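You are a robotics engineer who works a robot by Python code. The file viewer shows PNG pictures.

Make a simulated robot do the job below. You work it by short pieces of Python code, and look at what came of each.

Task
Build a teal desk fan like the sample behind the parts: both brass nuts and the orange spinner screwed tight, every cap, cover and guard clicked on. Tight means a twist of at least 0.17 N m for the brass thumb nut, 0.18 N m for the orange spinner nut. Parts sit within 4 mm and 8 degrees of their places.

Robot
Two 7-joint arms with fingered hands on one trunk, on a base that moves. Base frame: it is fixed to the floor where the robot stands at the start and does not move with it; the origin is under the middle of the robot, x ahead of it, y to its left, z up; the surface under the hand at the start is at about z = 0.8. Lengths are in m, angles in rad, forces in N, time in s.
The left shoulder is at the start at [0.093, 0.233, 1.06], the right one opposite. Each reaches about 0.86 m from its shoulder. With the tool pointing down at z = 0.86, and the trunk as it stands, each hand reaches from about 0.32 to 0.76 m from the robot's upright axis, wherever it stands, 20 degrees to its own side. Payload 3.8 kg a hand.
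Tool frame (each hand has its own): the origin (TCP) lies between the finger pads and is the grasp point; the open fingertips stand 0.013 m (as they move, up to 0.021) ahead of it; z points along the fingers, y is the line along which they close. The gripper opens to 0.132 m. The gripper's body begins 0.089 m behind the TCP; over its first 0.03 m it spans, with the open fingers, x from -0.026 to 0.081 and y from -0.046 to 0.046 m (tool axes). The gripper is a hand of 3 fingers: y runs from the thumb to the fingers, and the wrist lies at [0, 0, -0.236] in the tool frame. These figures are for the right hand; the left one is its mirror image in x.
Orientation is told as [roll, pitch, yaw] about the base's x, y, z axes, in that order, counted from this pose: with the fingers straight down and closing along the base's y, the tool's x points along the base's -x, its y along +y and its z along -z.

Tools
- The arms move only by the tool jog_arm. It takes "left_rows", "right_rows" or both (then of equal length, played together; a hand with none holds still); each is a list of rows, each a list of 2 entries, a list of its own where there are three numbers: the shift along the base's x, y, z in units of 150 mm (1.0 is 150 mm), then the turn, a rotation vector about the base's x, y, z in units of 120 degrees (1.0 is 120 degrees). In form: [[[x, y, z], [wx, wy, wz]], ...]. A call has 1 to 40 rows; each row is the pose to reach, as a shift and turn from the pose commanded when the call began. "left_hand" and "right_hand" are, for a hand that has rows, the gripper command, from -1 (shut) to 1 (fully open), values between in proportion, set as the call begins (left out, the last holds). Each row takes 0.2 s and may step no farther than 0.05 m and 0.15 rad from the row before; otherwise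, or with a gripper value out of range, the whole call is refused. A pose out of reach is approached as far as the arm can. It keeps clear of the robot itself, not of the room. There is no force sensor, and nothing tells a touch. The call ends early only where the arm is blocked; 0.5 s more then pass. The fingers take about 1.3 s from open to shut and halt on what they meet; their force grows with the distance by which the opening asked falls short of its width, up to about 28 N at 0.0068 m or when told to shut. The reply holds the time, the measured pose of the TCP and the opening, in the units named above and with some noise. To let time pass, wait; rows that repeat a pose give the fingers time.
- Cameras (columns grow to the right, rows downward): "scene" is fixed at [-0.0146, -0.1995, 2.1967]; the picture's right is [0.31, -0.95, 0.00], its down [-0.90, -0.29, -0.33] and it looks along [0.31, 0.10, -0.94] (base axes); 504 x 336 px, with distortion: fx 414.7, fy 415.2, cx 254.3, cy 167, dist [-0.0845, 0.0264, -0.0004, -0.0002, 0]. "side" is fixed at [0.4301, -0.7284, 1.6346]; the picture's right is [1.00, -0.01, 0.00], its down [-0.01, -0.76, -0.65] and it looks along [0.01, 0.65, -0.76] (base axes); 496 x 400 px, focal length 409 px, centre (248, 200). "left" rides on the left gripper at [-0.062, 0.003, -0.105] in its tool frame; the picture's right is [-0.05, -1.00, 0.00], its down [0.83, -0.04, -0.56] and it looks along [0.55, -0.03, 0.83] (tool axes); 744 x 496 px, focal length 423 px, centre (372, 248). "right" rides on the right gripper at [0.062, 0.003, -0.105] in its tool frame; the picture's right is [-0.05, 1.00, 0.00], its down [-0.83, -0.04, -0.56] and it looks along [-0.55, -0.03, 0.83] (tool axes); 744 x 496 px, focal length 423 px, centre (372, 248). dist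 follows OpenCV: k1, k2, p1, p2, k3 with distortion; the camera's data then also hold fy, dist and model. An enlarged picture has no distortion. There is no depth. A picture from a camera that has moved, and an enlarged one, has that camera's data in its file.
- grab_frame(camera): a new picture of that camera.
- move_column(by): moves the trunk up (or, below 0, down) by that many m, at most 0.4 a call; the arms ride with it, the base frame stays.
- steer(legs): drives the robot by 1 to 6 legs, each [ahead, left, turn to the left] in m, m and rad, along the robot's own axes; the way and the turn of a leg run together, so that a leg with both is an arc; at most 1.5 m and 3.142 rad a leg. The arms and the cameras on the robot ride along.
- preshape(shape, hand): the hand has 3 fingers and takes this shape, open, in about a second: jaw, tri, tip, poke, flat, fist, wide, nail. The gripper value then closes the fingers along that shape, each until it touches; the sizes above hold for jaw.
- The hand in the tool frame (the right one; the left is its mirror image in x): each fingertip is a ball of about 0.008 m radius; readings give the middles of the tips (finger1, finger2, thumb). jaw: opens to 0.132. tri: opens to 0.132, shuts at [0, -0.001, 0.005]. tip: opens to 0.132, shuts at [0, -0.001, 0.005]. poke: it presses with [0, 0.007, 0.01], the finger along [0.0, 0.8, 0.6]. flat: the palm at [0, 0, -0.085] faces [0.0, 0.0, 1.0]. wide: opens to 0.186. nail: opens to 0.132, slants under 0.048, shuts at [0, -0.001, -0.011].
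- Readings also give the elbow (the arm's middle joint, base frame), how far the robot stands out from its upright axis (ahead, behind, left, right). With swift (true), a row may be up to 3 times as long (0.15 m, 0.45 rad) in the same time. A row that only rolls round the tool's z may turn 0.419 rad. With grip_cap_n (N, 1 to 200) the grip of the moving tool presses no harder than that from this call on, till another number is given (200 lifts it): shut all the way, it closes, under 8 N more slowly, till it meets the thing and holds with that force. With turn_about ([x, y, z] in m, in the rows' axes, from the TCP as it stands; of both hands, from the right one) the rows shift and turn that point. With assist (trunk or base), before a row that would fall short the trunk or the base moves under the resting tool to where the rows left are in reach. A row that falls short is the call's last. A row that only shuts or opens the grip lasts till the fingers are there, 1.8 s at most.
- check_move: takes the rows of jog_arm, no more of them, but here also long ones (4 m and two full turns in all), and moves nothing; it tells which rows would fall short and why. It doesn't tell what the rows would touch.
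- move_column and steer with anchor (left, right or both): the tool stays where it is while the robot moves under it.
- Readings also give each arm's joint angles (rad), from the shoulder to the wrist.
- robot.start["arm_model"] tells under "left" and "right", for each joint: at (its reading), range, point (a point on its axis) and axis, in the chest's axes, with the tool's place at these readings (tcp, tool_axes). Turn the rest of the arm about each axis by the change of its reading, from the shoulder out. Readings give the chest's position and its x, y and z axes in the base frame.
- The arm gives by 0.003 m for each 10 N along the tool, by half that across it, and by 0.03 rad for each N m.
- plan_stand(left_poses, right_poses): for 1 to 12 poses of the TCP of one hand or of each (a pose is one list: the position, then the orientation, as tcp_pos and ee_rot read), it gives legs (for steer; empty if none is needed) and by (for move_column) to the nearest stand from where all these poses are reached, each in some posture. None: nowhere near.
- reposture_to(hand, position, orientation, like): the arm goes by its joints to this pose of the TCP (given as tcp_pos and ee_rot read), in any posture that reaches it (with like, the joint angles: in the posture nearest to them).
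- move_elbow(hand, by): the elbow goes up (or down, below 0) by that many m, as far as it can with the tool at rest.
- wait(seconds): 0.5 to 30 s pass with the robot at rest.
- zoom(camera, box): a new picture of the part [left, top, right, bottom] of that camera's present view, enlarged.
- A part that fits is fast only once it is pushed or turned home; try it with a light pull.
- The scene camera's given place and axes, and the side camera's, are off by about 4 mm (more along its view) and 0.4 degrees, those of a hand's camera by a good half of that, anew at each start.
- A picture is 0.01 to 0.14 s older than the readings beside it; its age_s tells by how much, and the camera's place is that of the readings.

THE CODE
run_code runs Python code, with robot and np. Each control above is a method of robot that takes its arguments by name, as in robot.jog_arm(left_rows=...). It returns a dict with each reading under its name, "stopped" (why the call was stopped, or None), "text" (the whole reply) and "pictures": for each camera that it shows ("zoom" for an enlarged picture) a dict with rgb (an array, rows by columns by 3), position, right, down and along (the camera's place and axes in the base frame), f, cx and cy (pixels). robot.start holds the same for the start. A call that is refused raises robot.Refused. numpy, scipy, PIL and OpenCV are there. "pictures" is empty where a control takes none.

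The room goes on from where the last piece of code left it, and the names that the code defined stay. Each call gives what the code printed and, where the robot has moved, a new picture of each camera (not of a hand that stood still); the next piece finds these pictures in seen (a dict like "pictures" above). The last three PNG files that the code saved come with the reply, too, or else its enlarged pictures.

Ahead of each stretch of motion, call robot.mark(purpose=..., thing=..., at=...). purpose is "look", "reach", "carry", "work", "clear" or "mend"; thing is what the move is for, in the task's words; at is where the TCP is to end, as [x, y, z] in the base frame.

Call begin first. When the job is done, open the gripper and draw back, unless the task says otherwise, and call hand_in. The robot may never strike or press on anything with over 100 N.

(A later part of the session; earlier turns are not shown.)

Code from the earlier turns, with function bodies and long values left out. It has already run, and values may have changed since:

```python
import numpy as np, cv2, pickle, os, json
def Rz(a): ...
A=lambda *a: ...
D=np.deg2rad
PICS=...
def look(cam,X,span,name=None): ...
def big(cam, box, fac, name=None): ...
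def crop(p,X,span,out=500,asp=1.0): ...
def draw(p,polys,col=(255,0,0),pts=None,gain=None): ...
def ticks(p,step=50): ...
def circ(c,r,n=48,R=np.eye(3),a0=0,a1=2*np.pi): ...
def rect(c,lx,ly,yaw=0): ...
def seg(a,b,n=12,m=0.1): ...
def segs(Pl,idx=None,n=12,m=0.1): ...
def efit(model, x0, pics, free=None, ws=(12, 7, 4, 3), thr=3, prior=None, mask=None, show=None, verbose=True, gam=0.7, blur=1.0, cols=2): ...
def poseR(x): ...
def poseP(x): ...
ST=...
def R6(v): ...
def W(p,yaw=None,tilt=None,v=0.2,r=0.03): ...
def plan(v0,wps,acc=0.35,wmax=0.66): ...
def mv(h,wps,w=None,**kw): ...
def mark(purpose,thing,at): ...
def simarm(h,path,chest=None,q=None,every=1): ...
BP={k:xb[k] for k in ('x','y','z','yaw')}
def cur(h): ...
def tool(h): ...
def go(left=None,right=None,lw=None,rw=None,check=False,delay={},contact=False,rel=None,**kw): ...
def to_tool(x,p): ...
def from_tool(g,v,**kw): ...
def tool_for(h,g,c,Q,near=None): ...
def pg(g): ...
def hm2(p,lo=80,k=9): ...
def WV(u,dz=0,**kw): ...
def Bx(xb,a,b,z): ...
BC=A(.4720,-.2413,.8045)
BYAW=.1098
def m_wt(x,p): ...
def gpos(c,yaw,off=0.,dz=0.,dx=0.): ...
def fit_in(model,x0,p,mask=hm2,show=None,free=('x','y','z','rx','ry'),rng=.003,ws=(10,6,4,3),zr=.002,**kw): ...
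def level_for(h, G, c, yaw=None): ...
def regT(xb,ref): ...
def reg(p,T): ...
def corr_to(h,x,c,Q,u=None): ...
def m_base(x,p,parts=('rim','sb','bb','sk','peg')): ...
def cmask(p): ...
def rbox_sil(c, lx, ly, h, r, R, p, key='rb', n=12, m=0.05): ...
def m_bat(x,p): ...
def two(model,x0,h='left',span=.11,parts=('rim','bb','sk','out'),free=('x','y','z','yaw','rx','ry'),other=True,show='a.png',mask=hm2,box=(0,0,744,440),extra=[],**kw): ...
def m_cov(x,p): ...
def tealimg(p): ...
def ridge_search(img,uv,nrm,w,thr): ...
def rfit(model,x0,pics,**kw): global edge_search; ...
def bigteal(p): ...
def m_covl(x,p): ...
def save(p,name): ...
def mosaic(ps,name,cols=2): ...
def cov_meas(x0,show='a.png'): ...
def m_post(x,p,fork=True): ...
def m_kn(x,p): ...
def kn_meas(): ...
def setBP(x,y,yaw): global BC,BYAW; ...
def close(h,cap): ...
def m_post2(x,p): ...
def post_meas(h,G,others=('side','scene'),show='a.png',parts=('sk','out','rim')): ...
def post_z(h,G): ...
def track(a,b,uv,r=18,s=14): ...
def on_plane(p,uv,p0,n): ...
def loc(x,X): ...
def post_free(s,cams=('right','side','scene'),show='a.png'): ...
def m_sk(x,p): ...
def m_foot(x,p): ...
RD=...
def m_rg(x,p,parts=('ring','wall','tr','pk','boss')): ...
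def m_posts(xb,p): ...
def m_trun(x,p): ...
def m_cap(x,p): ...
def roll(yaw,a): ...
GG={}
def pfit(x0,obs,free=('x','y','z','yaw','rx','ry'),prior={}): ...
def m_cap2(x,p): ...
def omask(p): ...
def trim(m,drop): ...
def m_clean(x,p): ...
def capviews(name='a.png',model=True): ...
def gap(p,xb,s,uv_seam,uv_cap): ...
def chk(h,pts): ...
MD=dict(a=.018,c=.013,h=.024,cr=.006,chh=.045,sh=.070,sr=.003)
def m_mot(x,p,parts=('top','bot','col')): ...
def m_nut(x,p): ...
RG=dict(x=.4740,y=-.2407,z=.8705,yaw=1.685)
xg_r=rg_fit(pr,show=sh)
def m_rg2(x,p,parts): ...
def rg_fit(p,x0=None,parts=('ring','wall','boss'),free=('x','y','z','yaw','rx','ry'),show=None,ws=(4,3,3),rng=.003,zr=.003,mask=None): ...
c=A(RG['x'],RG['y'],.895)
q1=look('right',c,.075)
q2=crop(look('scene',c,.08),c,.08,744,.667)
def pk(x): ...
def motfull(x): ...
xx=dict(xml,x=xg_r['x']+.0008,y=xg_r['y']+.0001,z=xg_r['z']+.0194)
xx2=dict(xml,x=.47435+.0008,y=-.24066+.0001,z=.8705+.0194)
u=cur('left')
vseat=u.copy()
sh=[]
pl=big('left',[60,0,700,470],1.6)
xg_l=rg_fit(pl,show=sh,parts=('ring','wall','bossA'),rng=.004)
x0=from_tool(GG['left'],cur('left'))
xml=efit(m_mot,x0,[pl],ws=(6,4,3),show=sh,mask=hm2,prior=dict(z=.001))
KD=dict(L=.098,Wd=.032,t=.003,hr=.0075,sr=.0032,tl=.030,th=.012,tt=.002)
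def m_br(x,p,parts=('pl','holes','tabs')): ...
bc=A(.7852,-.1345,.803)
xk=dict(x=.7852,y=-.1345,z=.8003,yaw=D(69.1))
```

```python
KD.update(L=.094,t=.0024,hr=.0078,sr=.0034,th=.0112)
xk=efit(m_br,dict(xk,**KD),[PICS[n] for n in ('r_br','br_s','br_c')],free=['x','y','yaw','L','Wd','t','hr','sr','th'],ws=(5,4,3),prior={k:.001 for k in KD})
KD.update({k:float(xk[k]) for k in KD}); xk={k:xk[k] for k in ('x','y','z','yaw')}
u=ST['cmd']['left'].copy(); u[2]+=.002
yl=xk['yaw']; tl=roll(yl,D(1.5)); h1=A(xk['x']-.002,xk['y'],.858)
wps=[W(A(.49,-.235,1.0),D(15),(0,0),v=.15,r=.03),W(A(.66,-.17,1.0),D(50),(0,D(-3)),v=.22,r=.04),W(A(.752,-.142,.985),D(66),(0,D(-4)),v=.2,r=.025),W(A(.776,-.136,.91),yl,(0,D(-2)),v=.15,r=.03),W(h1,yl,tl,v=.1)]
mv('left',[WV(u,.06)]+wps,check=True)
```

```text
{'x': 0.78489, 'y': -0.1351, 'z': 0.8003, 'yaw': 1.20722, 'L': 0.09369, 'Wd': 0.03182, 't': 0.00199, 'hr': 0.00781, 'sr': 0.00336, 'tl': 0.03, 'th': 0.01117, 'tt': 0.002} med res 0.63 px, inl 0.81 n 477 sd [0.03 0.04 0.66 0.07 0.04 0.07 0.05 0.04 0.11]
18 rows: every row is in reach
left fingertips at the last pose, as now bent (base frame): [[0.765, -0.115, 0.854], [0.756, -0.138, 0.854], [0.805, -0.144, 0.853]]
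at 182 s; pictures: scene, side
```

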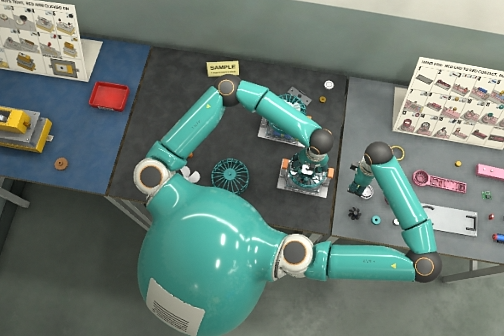

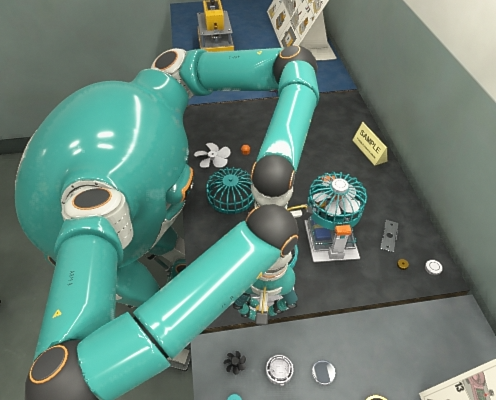

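```python
mark('clear','motor',u[:3]+A(0,0,.06))
mv('left',np.vstack([u,u,plan(u,[WV(u,.06,v=.14)])]),.044); ST['con']['left']=False
mark('reach','metal bracket',A(xk['x'],xk['y'],.814))
mv('left',wps)
sh=[]; p=big('left',[230,0,540,330],2.2)
xk=fit_in(m_br,xk,p,free=('x','y','yaw'),zr=0,show=sh,ws=(6,4,3),mask=hm2)
PICS['scene_fan3']=look('scene',BC+A(0,0,.07),.22); PICS['right_fan3']=look('right',poseP(RG)+A(0,0,.035),.16)
mosaic(sh+[PICS['right_fan3'],PICS['scene_fan3']],'a.png')
```

```text
t 184.1 left p [ 0.4731 -0.241   0.9587] yaw 6.42 tilt [1.67 0.16] | meas-cmd mm [-1.3 -0.7  0.6] deg [ 0.12 -0.1  -0.01] | w 0.0441 tips [[-0.0121, 0.0287, 0.0051], [0.0123, 0.0305, 0.005], [0.0, -0.0306, 0.004]] q [2.513, 0.401, -1.386, 1.485, -1.14, 1.581, 0.372]
t 187.7 left p [ 0.7833 -0.1347  0.857 ] yaw 69.12 tilt [0.49 1.43] | meas-cmd mm [ 0.7  0.7 -1.6] deg [-0.08 -0.07  0.04] | w 0.0442 tips [[-0.0121, 0.0287, 0.0051], [0.0123, 0.0305, 0.005], [0.0, -0.0306, 0.004]] q [2.218, 0.339, -1.574, 0.415, -1.272, 1.6, 0.38]
{'x': 0.78463, 'y': -0.1358, 'z': 0.8003, 'yaw': 1.21133} med res 0.79 px, inl 0.80 n 171 sd [0.05 0.04 1.64]
at 188 s; pictures: scene, left, side, a.png
```

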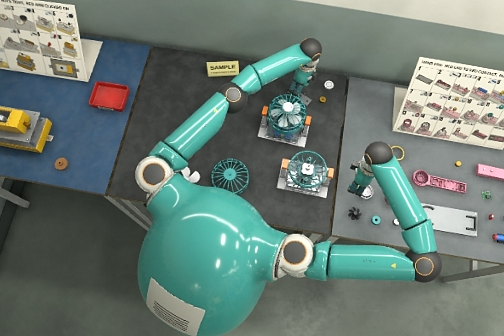

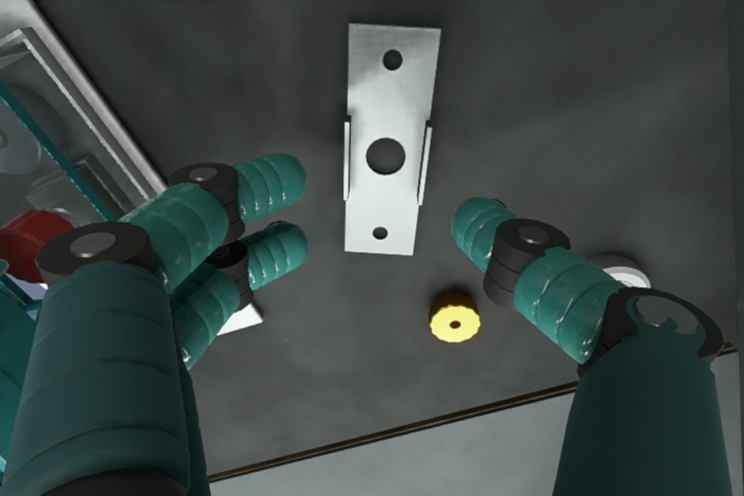

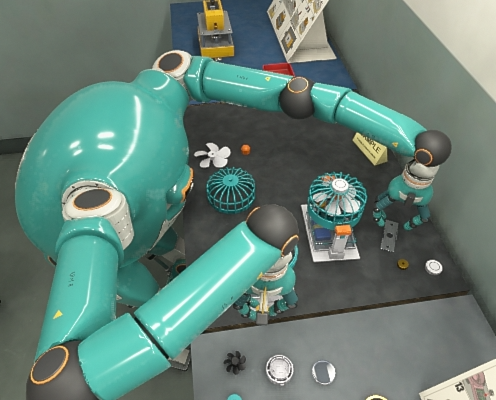

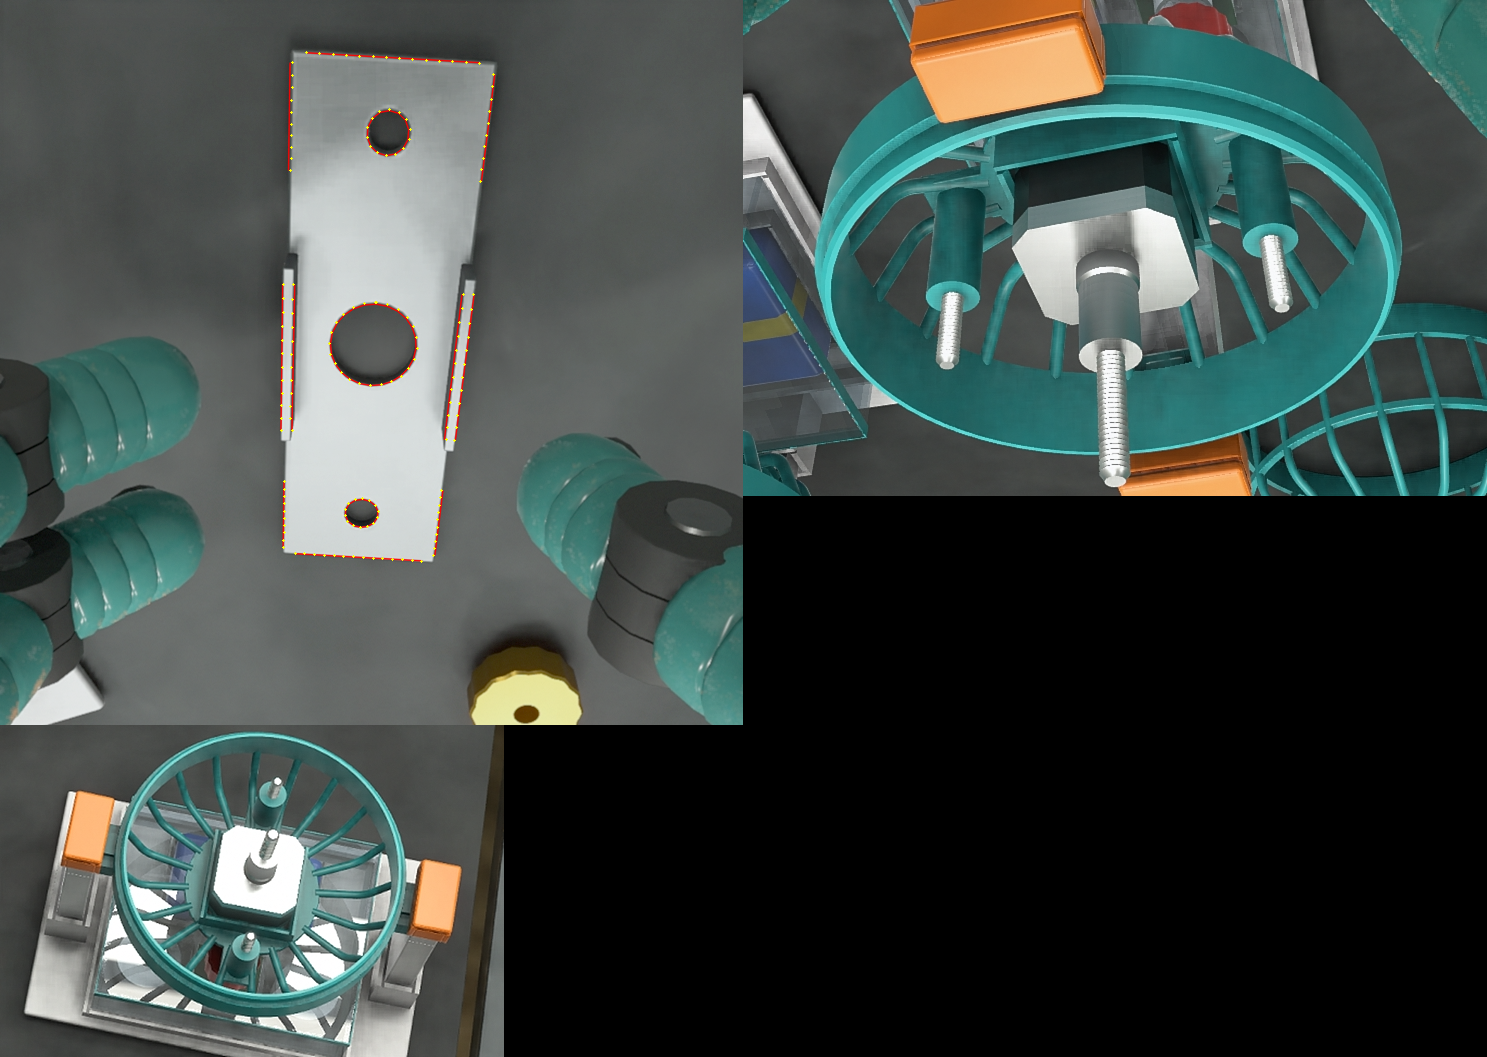

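```python
PICS['l_n2']=look('left',A(.7935,-.2225,.808),.06)
yl=xk['yaw']; tl=roll(yl,D(1.5)); g1=gpos(A(xk['x'],xk['y'],.8137),yl,off=0)
wps=[W(g1+A(0,0,.02),yl,tl,v=.08,r=.008),W(g1,yl,tl,v=.04)]
mv('left',wps,check=True)
mv('left',wps); close('left',18)
sh=[]; p=big('left',[230,0,540,360],2.2)
x=fit_in(m_br,dict(xk,rx=0,ry=0),p,free=('x','y','z','yaw','rx','ry'),zr=0,show=sh,prior=dict(z=.0005)); GG['left']=to_tool(x,p); pg(GG['left'])
mosaic(sh,'a.png')
```

```text
5 rows: every row is in reach
left fingertips at the last pose, as now bent (base frame): [[0.762, -0.114, 0.81], [0.752, -0.137, 0.81], [0.814, -0.147, 0.81]]
t 189.0 left p [ 0.7846 -0.136   0.8139] yaw 69.45 tilt [0.54 1.43] | meas-cmd mm [-0.1 -0.8  0.6] deg [0.16 0.04 0.07] | w 0.0441 tips [[-0.0121, 0.0287, 0.0051], [0.0123, 0.0305, 0.005], [0.0, -0.0306, 0.004]] q [2.155, 0.307, -1.585, 0.389, -1.288, 1.539, 0.377]
t 190.7 left p [ 0.7846 -0.136   0.8139] yaw 69.45 tilt [0.54 1.43] | meas-cmd mm [ 1.1 -0.2  1.1] deg [ 0.02  0.   -0.15] | w 0.0286 tips [[-0.0122, 0.0201, 0.0052], [0.0121, 0.0213, 0.0052], [-0.0003, -0.0227, 0.0038]] q [2.155, 0.305, -1.585, 0.389, -1.29, 1.538, 0.377]
{'x': 0.78576, 'y': -0.13637, 'z': 0.79922, 'yaw': 1.20052, 'rx': -0.01489, 'ry': -0.00758} med res 0.57 px, inl 0.86 n 145 sd [0.04 0.05 0.14 1.14 3.37 7.01]
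in hand mm [-0.09 -1.61 14.63] axis tilt deg [-0.65  2.23] x-axis [-0.9999 -0.012   0.0109]
at 191 s; pictures: scene, left, side, a.png
```

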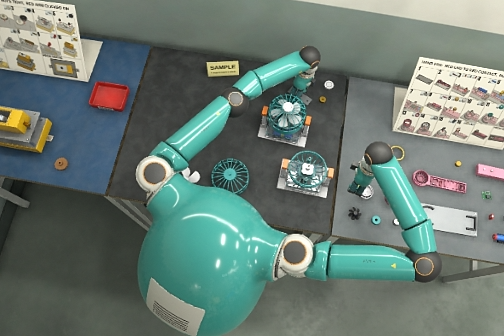

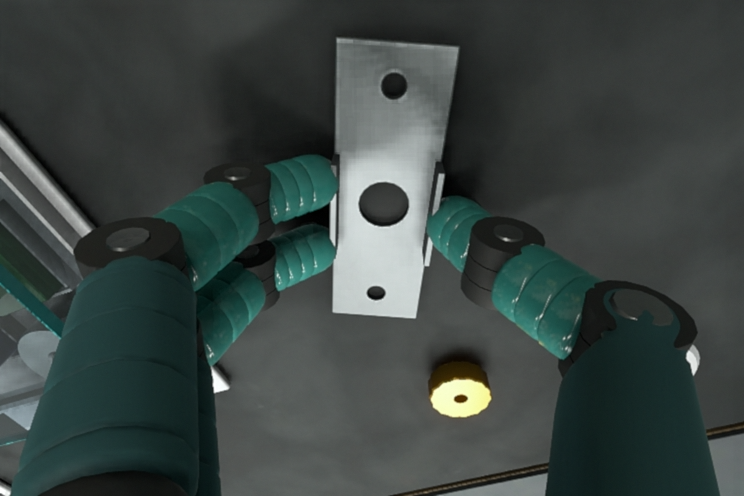

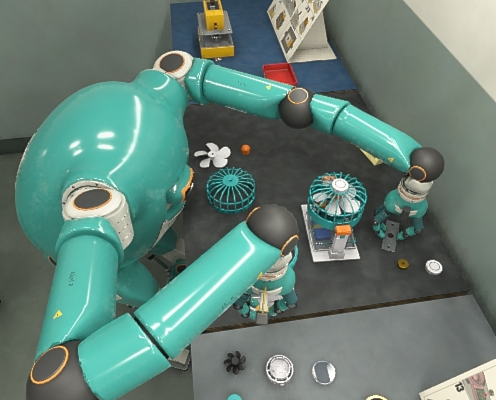

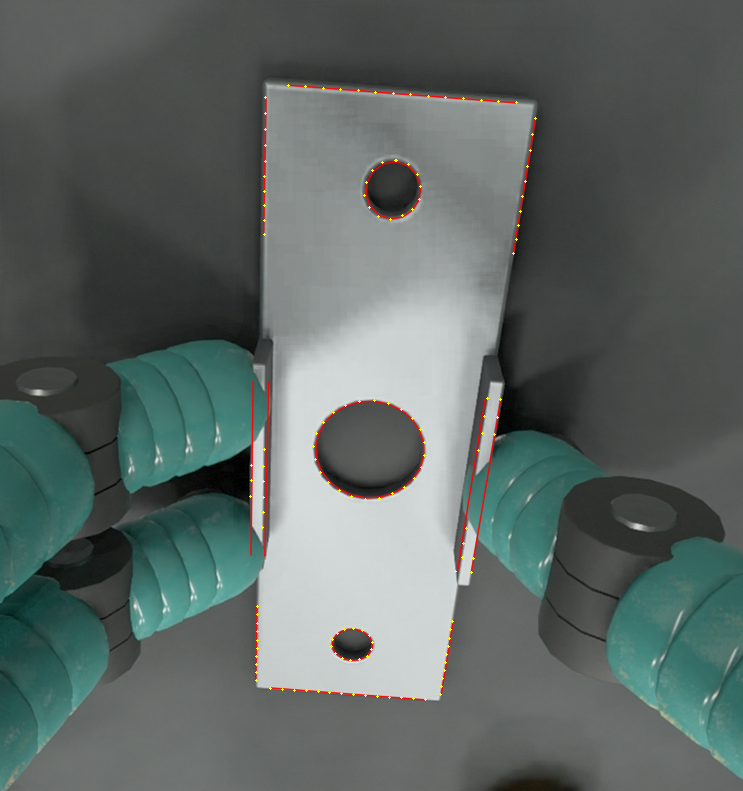

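```python
RG.update(x=.4738,y=-.2406)
u=cur('left'); seat=A(RG['x'],RG['y'],.8989)
vl=tool_for('left',GG['left'],seat,Rz(RG['yaw']-np.pi/2),near=.1); print(vl,np.degrees(vl[3:]))
wps=[W(A(.778,-.137,.90),u[3],(0,D(-1.5)),v=.1,r=.03),W(A(.752,-.142,1.003),D(66),(0,D(-4)),v=.17,r=.025),W(A(.66,-.17,1.008),D(50),(0,D(-3)),v=.2,r=.04),WV(vl,.082,v=.2,r=.02),WV(vl,.0255,v=.06)]
mv('left',wps,check=True)
mark('carry','metal bracket',vl)
mv('left',wps)
sh=[]; pl=big('left',[60,0,700,470],1.6); xg_l=rg_fit(pl,show=sh,parts=('ring','wall'),rng=.004)
x0=from_tool(GG['left'],cur('left')); xkl=efit(m_br,x0,[pl],ws=(6,4,3),show=sh,mask=hm2,prior=dict(z=.001))
print('bracket in guard frame (left cam)',loc(xg_l,poseP(xkl)),np.degrees([xkl['rx']-xg_l['rx'],xkl['ry']-xg_l['ry'],xkl['yaw']-xg_l['yaw']+np.pi/2]))
pr=look('right',poseP(RG)+A(0,0,.04),.17); xg_r=rg_fit(pr,show=sh); xkr=fit_in(m_br,xkl,[pr],free=['x','y','yaw','ry'],ws=(5,4,3),show=sh,mask=hm2,zr=0)
print('bracket in guard frame (right cam)',loc(xg_r,poseP(xkr)),np.degrees([xkr['ry']-xg_r['ry'],xkr['yaw']-xg_r['yaw']+np.pi/2]))
mosaic(sh,'a.png')
```

```text
[ 0.4734 -0.2396  0.9136  0.126   0.0401 -0.0064] [ 7.221   2.2953 -0.3646]
21 rows: every row is in reach
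left fingertips at the last pose, as now bent (base frame): [[0.483, -0.218, 0.936], [0.459, -0.22, 0.935], [0.476, -0.262, 0.935]]
t 195.3 left p [ 0.4737 -0.2402  0.9395] yaw 7.13 tilt [ 2.38 -0.33] | meas-cmd mm [ 0.5 -1.   0.7] deg [-0.16  0.14  0.05] | w 0.0281 tips [[-0.0122, 0.0201, 0.0052], [0.0121, 0.0213, 0.0052], [-0.0003, -0.0227, 0.0038]] q [2.491, 0.386, -1.412, 1.501, -1.164, 1.56, 0.393]
{'x': 0.47295, 'y': -0.24102, 'z': 0.87093, 'yaw': 1.68557, 'rx': -0.00572, 'ry': 0.00071} med res 0.30 px, inl 0.86 n 90 sd [ 0.11  0.09  0.14 20.04  3.67  4.13]
{'x': 0.47397, 'y': -0.24124, 'z': 0.92434, 'yaw': 0.11642, 'rx': 0.02819, 'ry': 0.01923} med res 0.57 px, inl 0.85 n 87 sd [ 0.09  0.08  0.23  1.95 11.84  4.07]
bracket in guard frame (left cam) [-0.637  -0.9183 53.4118] [1.9424 1.0615 0.0944]
{'x': 0.47518, 'y': -0.24072, 'z': 0.87087, 'yaw': 1.68297, 'rx': -0.00144, 'ry': -0.00016} med res 0.40 px, inl 0.89 n 205 sd [0.06 0.18 0.12 3.42 1.22 1.21]
{'x': 0.47682, 'y': -0.23848, 'z': 0.92434, 'yaw': 0.08568, 'rx': 0.02819, 'ry': -0.02026} med res 0.41 px, inl 0.87 n 90 sd [0.13 0.07 8.14 5.05]
bracket in guard frame (right cam) [ 1.9626 -1.8834 53.4732] [-1.1518 -1.5179]
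scaled a.png 0.879
at 195 s; pictures: scene, left, side, a.png
```

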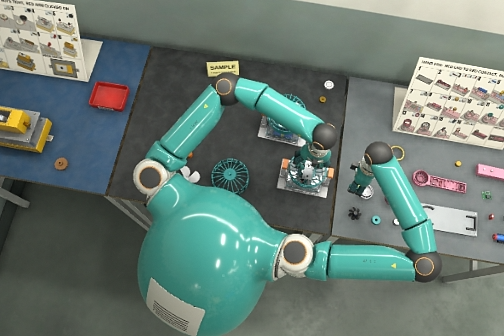

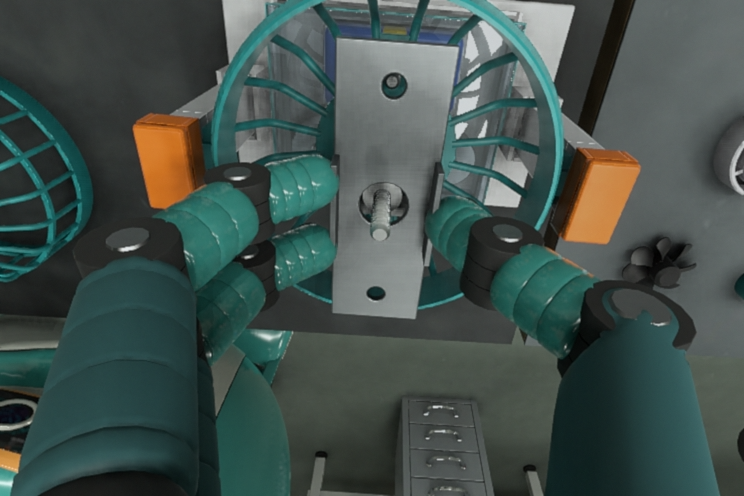

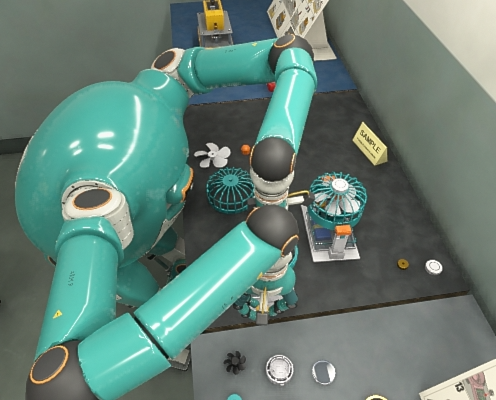

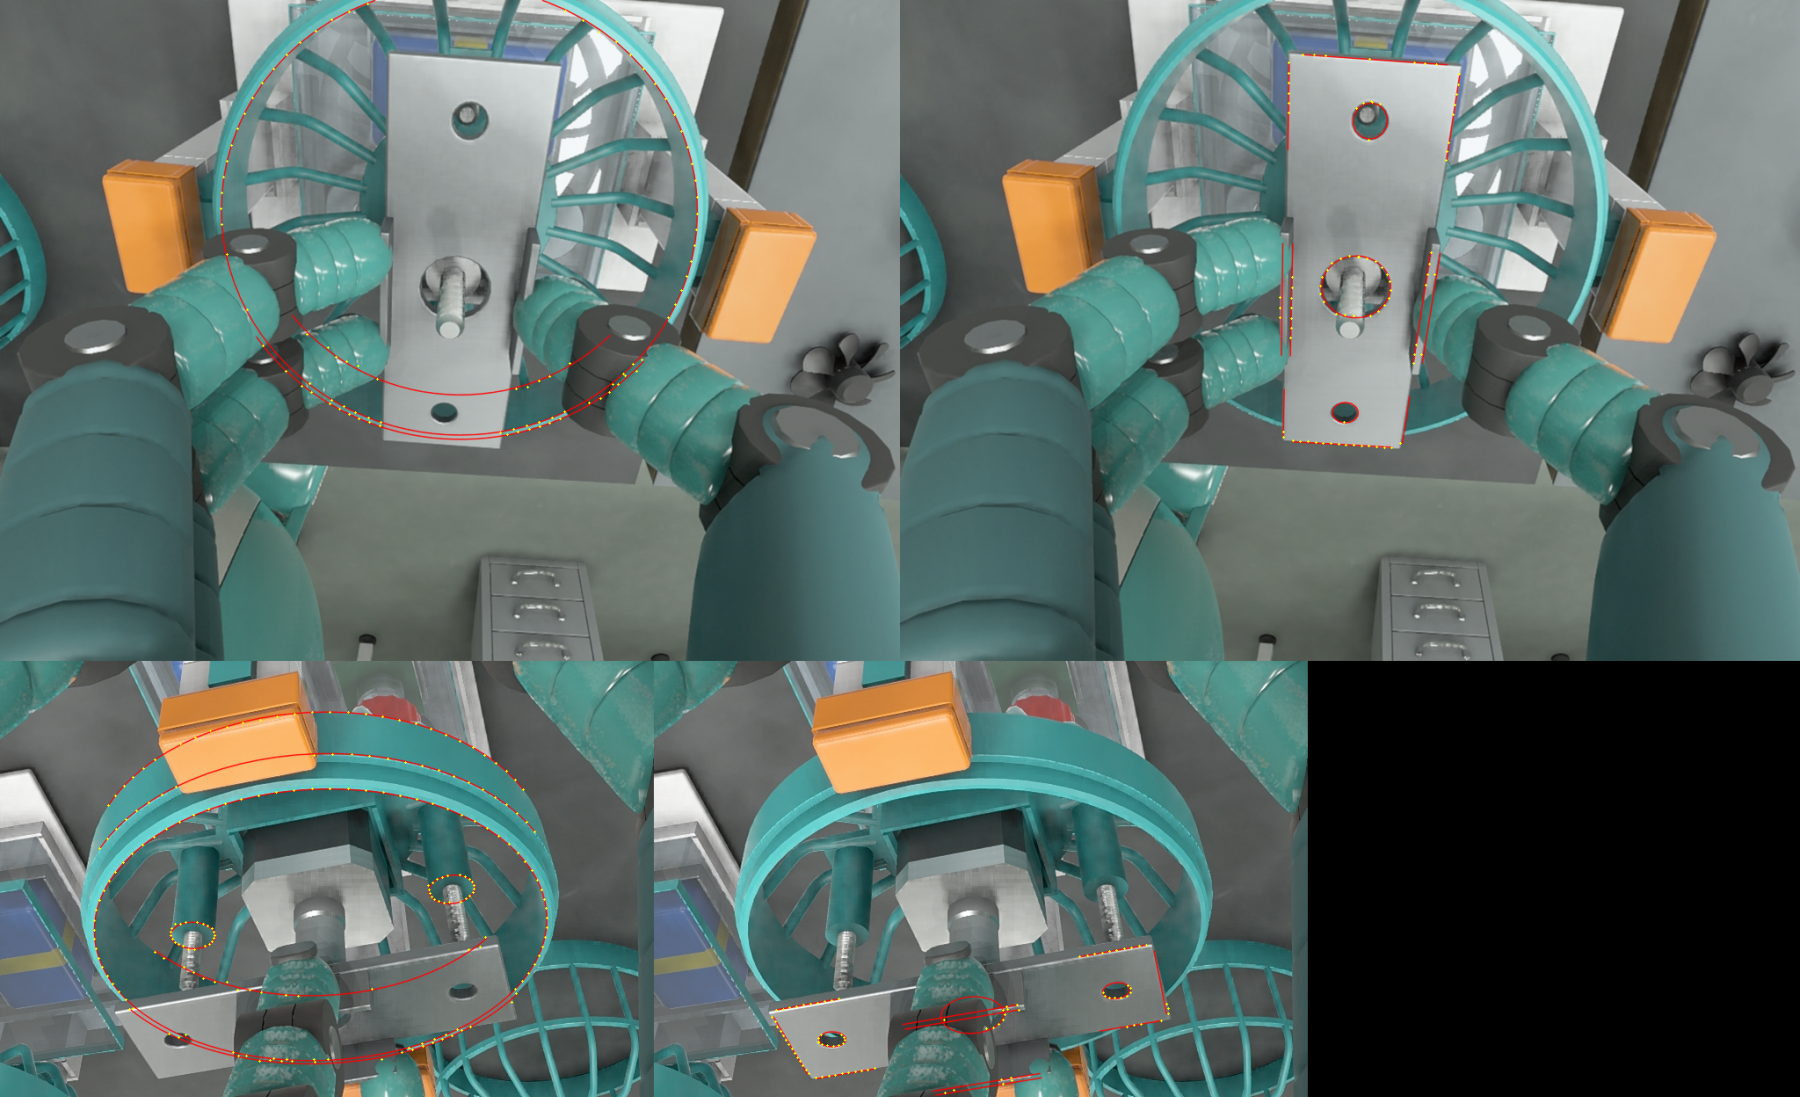

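```python
RGr=dict(RG,rx=0,ry=0)
ql=reg(big('left',[300,20,480,340],2.5),regT(xg_l,RGr)); qr=reg(look('right',poseP(RG)+A(0,0,.055),.13),regT(xg_r,RGr)); sh=[]
x0=dict(xkl,x=RG['x']+.0016,y=RG['y']-.0005,z=.9255,ry=0,yaw=RG['yaw']-np.pi/2)
xk2=fit_in(lambda x,p:m_br(x,p,('pl','holes')),x0,[ql,qr],free=('x','y','z','yaw','rx','ry'),ws=(6,4,3),show=sh,rng=.0015,zr=.002)
print(loc(RGr,poseP(xk2)),np.degrees([xk2['rx'],xk2['ry'],xk2['yaw']-RG['yaw']+np.pi/2]))
mosaic(sh,'a.png')
```

```text
{'x': 0.47515, 'y': -0.241, 'z': 0.92542, 'yaw': 0.107, 'rx': 0.01791, 'ry': -0.00915} med res 0.43 px, inl 0.86 n 163 sd [0.03 0.05 0.03 1.24 2.06 0.86]
[-0.5523 -1.2936 54.9152] [ 1.0261 -0.5243 -0.4125]
at 195 s; pictures: a.png
```

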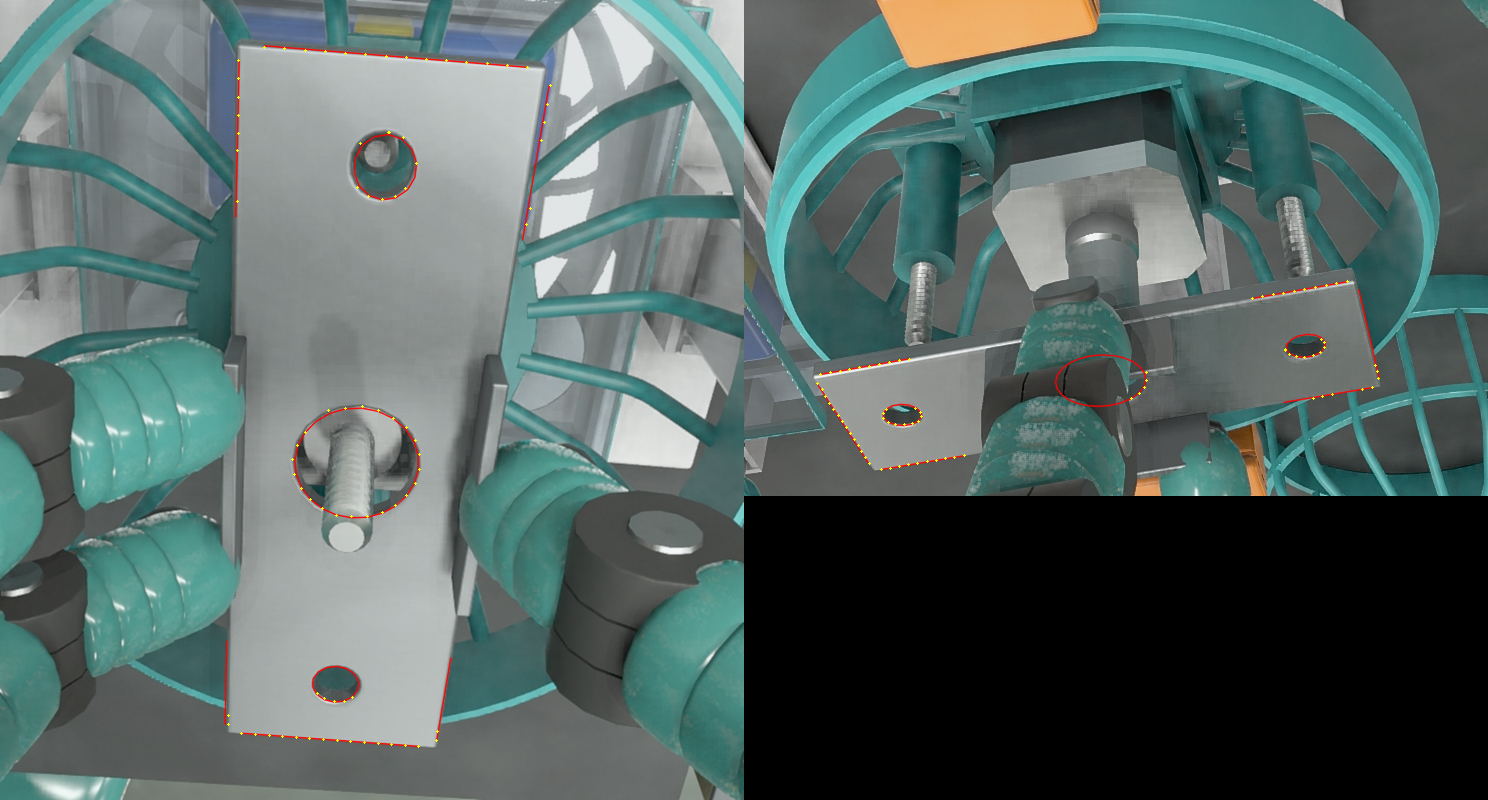

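```python
vl=corr_to('left',xk2,seat,Rz(RG['yaw']-np.pi/2)); print(vl,np.degrees(vl[3:]))
mv('left',[WV(vl,.0225,v=.02,r=.001),WV(vl,.009,v=.025)])
mosaic([big('left',[300,20,480,340],2),look('right',poseP(RG)+A(0,0,.04),.13)],'a.png')
```

```text
[ 0.4725 -0.2396  0.913   0.1314  0.0236  0.0035] [7.5308 1.3509 0.2009]
t 196.8 left p [ 0.4724 -0.2393  0.9221] yaw 7.54 tilt [1.4  0.13] | meas-cmd mm [-0.3  1.   0.4] deg [ 0.05  0.2  -0.27] | w 0.0282 tips [[-0.0122, 0.0201, 0.0052], [0.0122, 0.0195, 0.0046], [-0.0003, -0.0227, 0.0038]] q [2.461, 0.396, -1.424, 1.545, -1.192, 1.515, 0.422]
at 197 s; pictures: scene, left, side, a.png
```

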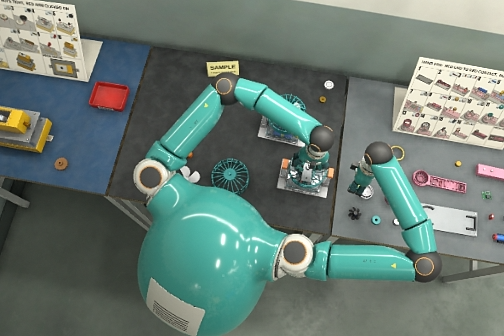

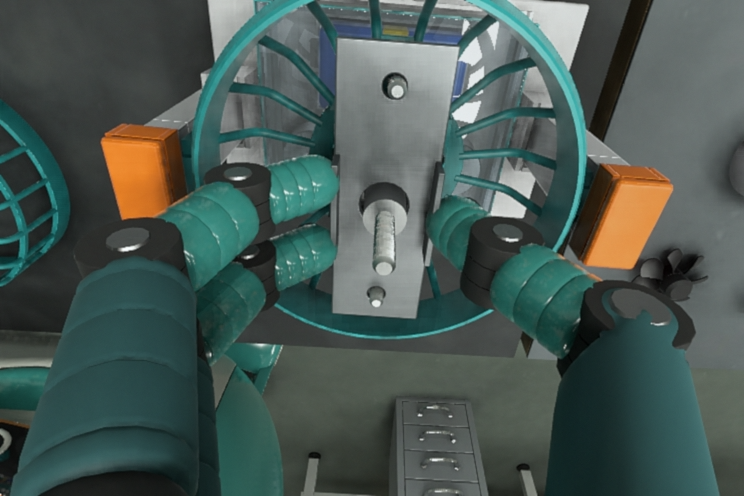

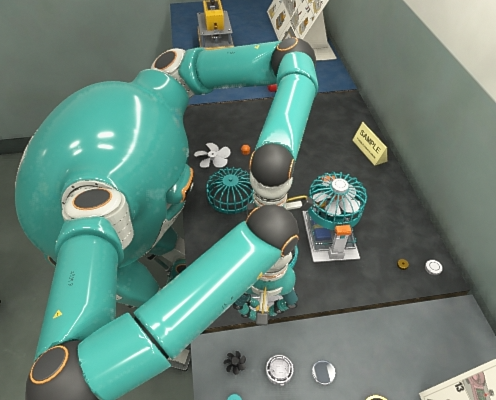

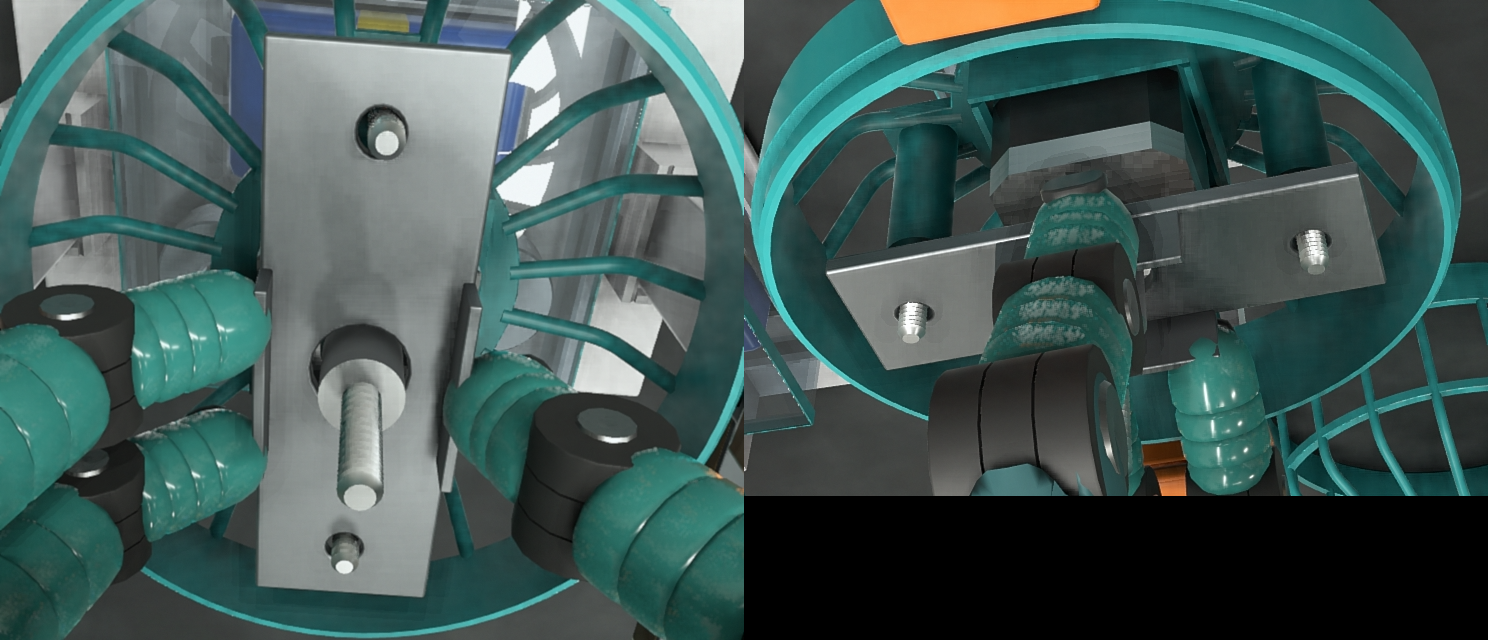

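```python
vl=ST['cmd']['left'].copy(); vl[2]-=.009
mv('left',[WV(vl,v=.025,r=.001),WV(vl,-.003,v=.02)],contact='left')
sh=[]; pl=big('left',[60,0,700,470],1.6); xg_l=rg_fit(pl,show=sh,parts=('ring','wall'),rng=.003)
pr=look('right',poseP(RG)+A(0,0,.04),.17); xg_r=rg_fit(pr,show=sh,parts=('ring','wall'))
ql=reg(big('left',[300,20,480,340],2.5),regT(xg_l,RGr)); qr=reg(look('right',poseP(RG)+A(0,0,.035),.13),regT(xg_r,RGr)); sh=[]
xk3=fit_in(lambda x,p:m_br(x,p,('pl',)),dict(x=RG['x'],y=RG['y'],z=.8985,yaw=RG['yaw']-np.pi/2,rx=0,ry=0),[ql,qr],free=('x','y','z','yaw','rx','ry'),ws=(6,4,3),show=sh,rng=.0015,zr=.002)
print(loc(RGr,poseP(xk3)),np.degrees([xk3['rx'],xk3['ry'],xk3['yaw']-RG['yaw']+np.pi/2])); mosaic(sh,'a.png')
def holdpose(cap,az=D(88),lam=D(47),ball=A(0,-.0306,.004)):
    v=np.r_[0,0,0,az-np.pi/2,-np.sin(az)*lam,np.cos(az)*lam]; v[:3]=cap+A(0,0,.008)-R6(v)@ball; return v
CAP=Bx(BP,.0005,.076,.108); HP=holdpose(CAP); print(CAP,HP)
simarm('left',[HP+A(0,0,.03,0,0,0),HP])
```

```text
t 198.0 left p [ 0.4723 -0.2388  0.9127] yaw 7.58 tilt [ 1.33 -0.07] | meas-cmd mm [-0.1  0.5  2.6] deg [ 0.03 -0.08 -0.21] | w 0.0283 tips [[-0.0122, 0.0201, 0.0052], [0.0121, 0.0205, 0.004], [-0.0003, -0.0227, 0.0038]] q [2.449, 0.393, -1.433, 1.553, -1.208, 1.501, 0.429]
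{'x': 0.47298, 'y': -0.24045, 'z': 0.87064, 'yaw': 1.68329, 'rx': -0.00249, 'ry': -0.00264} med res 0.40 px, inl 0.87 n 123 sd [ 0.07  0.06  0.09 20.34  2.56  2.32]
{'x': 0.47507, 'y': -0.24091, 'z': 0.87079, 'yaw': 1.68605, 'rx': -0.00033, 'ry': -0.00277} med res 0.37 px, inl 0.91 n 181 sd [ 0.05  0.18  0.11 19.02  1.18  1.09]
{'x': 0.4739, 'y': -0.24031, 'z': 0.89973, 'yaw': 0.11394, 'rx': 0.01612, 'ry': -0.00265} med res 0.29 px, inl 0.82 n 67 sd [0.04 0.04 0.09 1.09 5.35 1.52]
[ 0.2786 -0.1315 29.2331] [ 0.9234 -0.1517 -0.0149]
[ 0.4651 -0.1651  0.9125] [ 0.466  -0.1413  0.9008 -0.0349 -0.8198  0.0286]
[ 0.466 -0.141  0.931] -2 [ 2.02  1.21 -1.24  2.46 -1.72  0.75  0.46] err 0.0000 0.000 [0.55 0.32 1.1 ]
[ 0.466 -0.141  0.901] -2 [ 1.92  1.18 -1.25  2.47 -1.85  0.75  0.49] err 0.0000 0.000 [0.55 0.32 1.08]
at 198 s; pictures: scene, left, side, a.png
```

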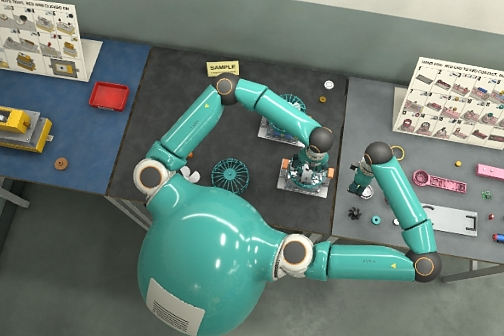

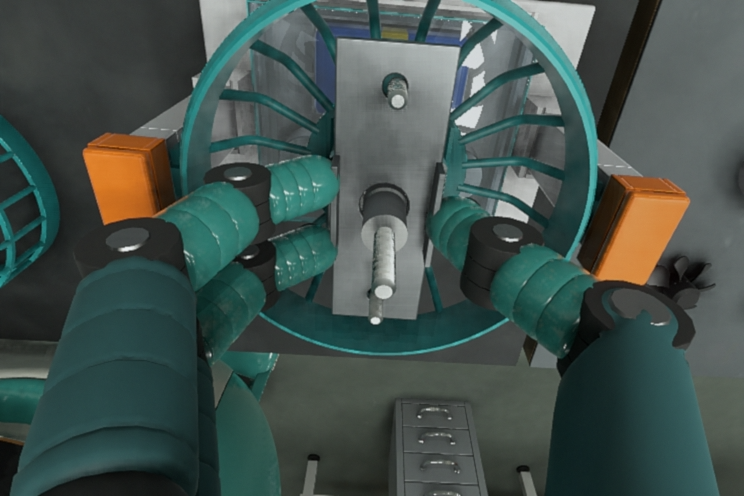

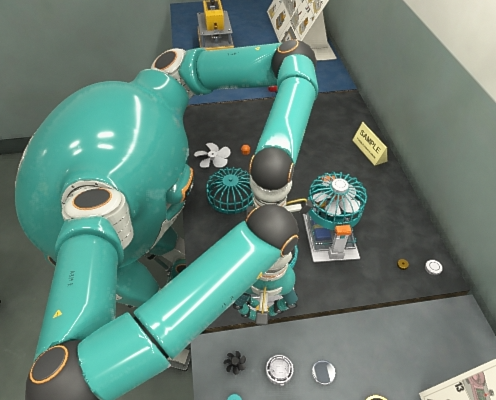

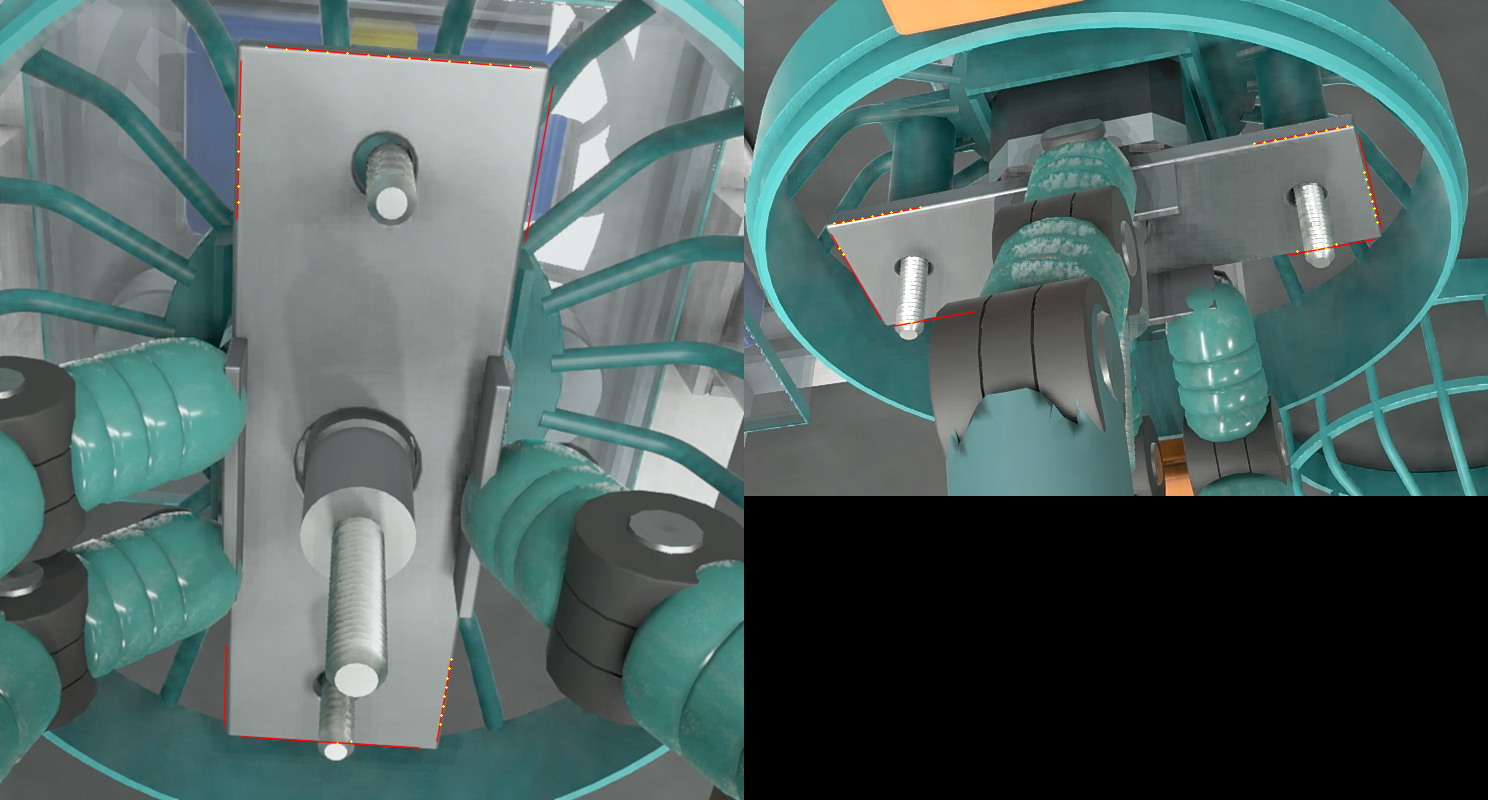

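```python
HP=holdpose(CAP,D(87),D(43))
u=ST['cmd']['left'].copy(); u[2]+=.003
wl=[W(u[:3]+A(0,.006,.06),u[3],u[4:],v=.15,r=.015),W(HP[:3]+A(0,-.012,.058),HP[3],HP[4:]*.85,v=.15,r=.02),WV(HP,.012,v=.08)]
def stud(s,g=None): g=g or RG; return poseP(g)+poseR(g)@A(0,-s*.036,RD['sz'])   # s=+1: far stud A, -1: near stud B
sB=stud(-1); print(sB)
vr=level_for('right',GG['right'],sB+A(0,0,.007),yaw=D(63)); print(vr,np.degrees(vr[3:]))
wr=[W(A(.443,-.31,.952),D(68),vr[4:],v=.15,r=.03),WV(vr,.014,v=.1,r=.01),WV(vr,v=.05)]
pa=go(left=[WV(u,.05)]+wl,right=wr,delay={'right':12},check=True)
```

```text
[ 0.438  -0.2447  0.9145]
[ 0.438  -0.2451  0.9352  1.0998  0.0207  0.0373] [63.014   1.1872  2.1398]
21 rows: every row is in reach
left fingertips at the last pose, as now bent (base frame): [[0.479, -0.129, 0.897], [0.455, -0.127, 0.898], [0.465, -0.159, 0.927]]
right fingertips at the last pose, as now bent (base frame): [[0.42, -0.25, 0.93], [0.43, -0.228, 0.93], [0.453, -0.254, 0.93]]
at 198 s; pictures: scene, side
```

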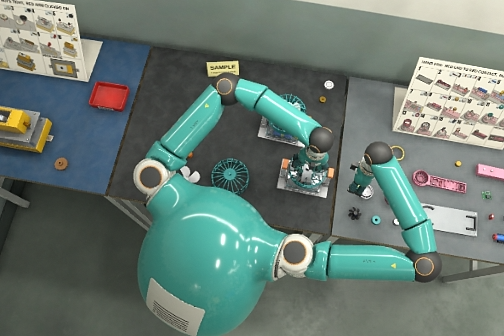

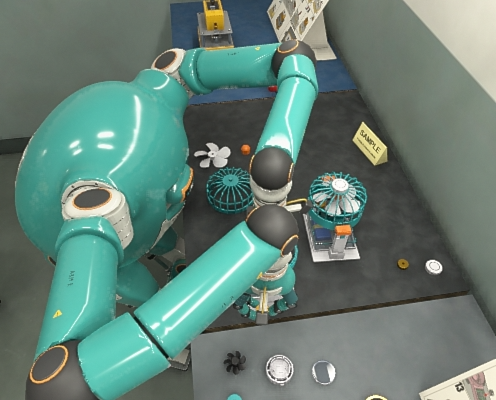

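```python
mark('clear','metal bracket',u[:3]+A(0,0,.04))
mv('left',np.vstack([u,u,plan(u,[WV(u,.04,v=.14)])]),.044,grip_cap_n=200); ST['con']['left']=False
mark('reach','post cap, to hold the fan',HP)
mv('left',wl)
tb=lambda h,i: (lambda tp,R: tp+R@np.array(ST['r'][h+'_fingertips'][i]))(*tool(h))
print('thumb',tb('left',2),'cap',CAP)
c=CAP+A(0,0,.01); o=[crop(look(cam,c,.12),c,.12,700,.75) for cam in ('left','scene','right','side')]
mosaic([draw(q,[CAP+rect(A(0,0,0),.031,.0174,BYAW)],pts=[tb('left',2)]) for q in o],'a.png')
```

```text
t 199.6 left p [ 0.4727 -0.2393  0.9532] yaw 7.55 tilt [1.43 0.08] | meas-cmd mm [1.  0.1 0.5] deg [ 0.03  0.09 -0.16] | w 0.044 tips [[-0.0123, 0.0297, 0.0048], [0.0125, 0.0299, 0.0056], [-0.0005, -0.0311, 0.004]] q [2.499, 0.405, -1.386, 1.506, -1.154, 1.573, 0.401]
t 202.3 left p [ 0.4665 -0.1397  0.9139] yaw -3.10 tilt [-42.96   2.37] | meas-cmd mm [ 0.1  0.6 -1.1] deg [-0.17 -0.03  0.19] | w 0.0439 tips [[-0.0123, 0.0297, 0.0048], [0.0125, 0.0299, 0.0056], [-0.0005, -0.0311, 0.004]] q [2.014, 1.164, -1.243, 2.436, -1.702, 0.817, 0.429]
thumb [ 0.4656 -0.1651  0.9322] cap [ 0.4651 -0.1651  0.9125]
at 202 s; pictures: scene, left, side, a.png
```

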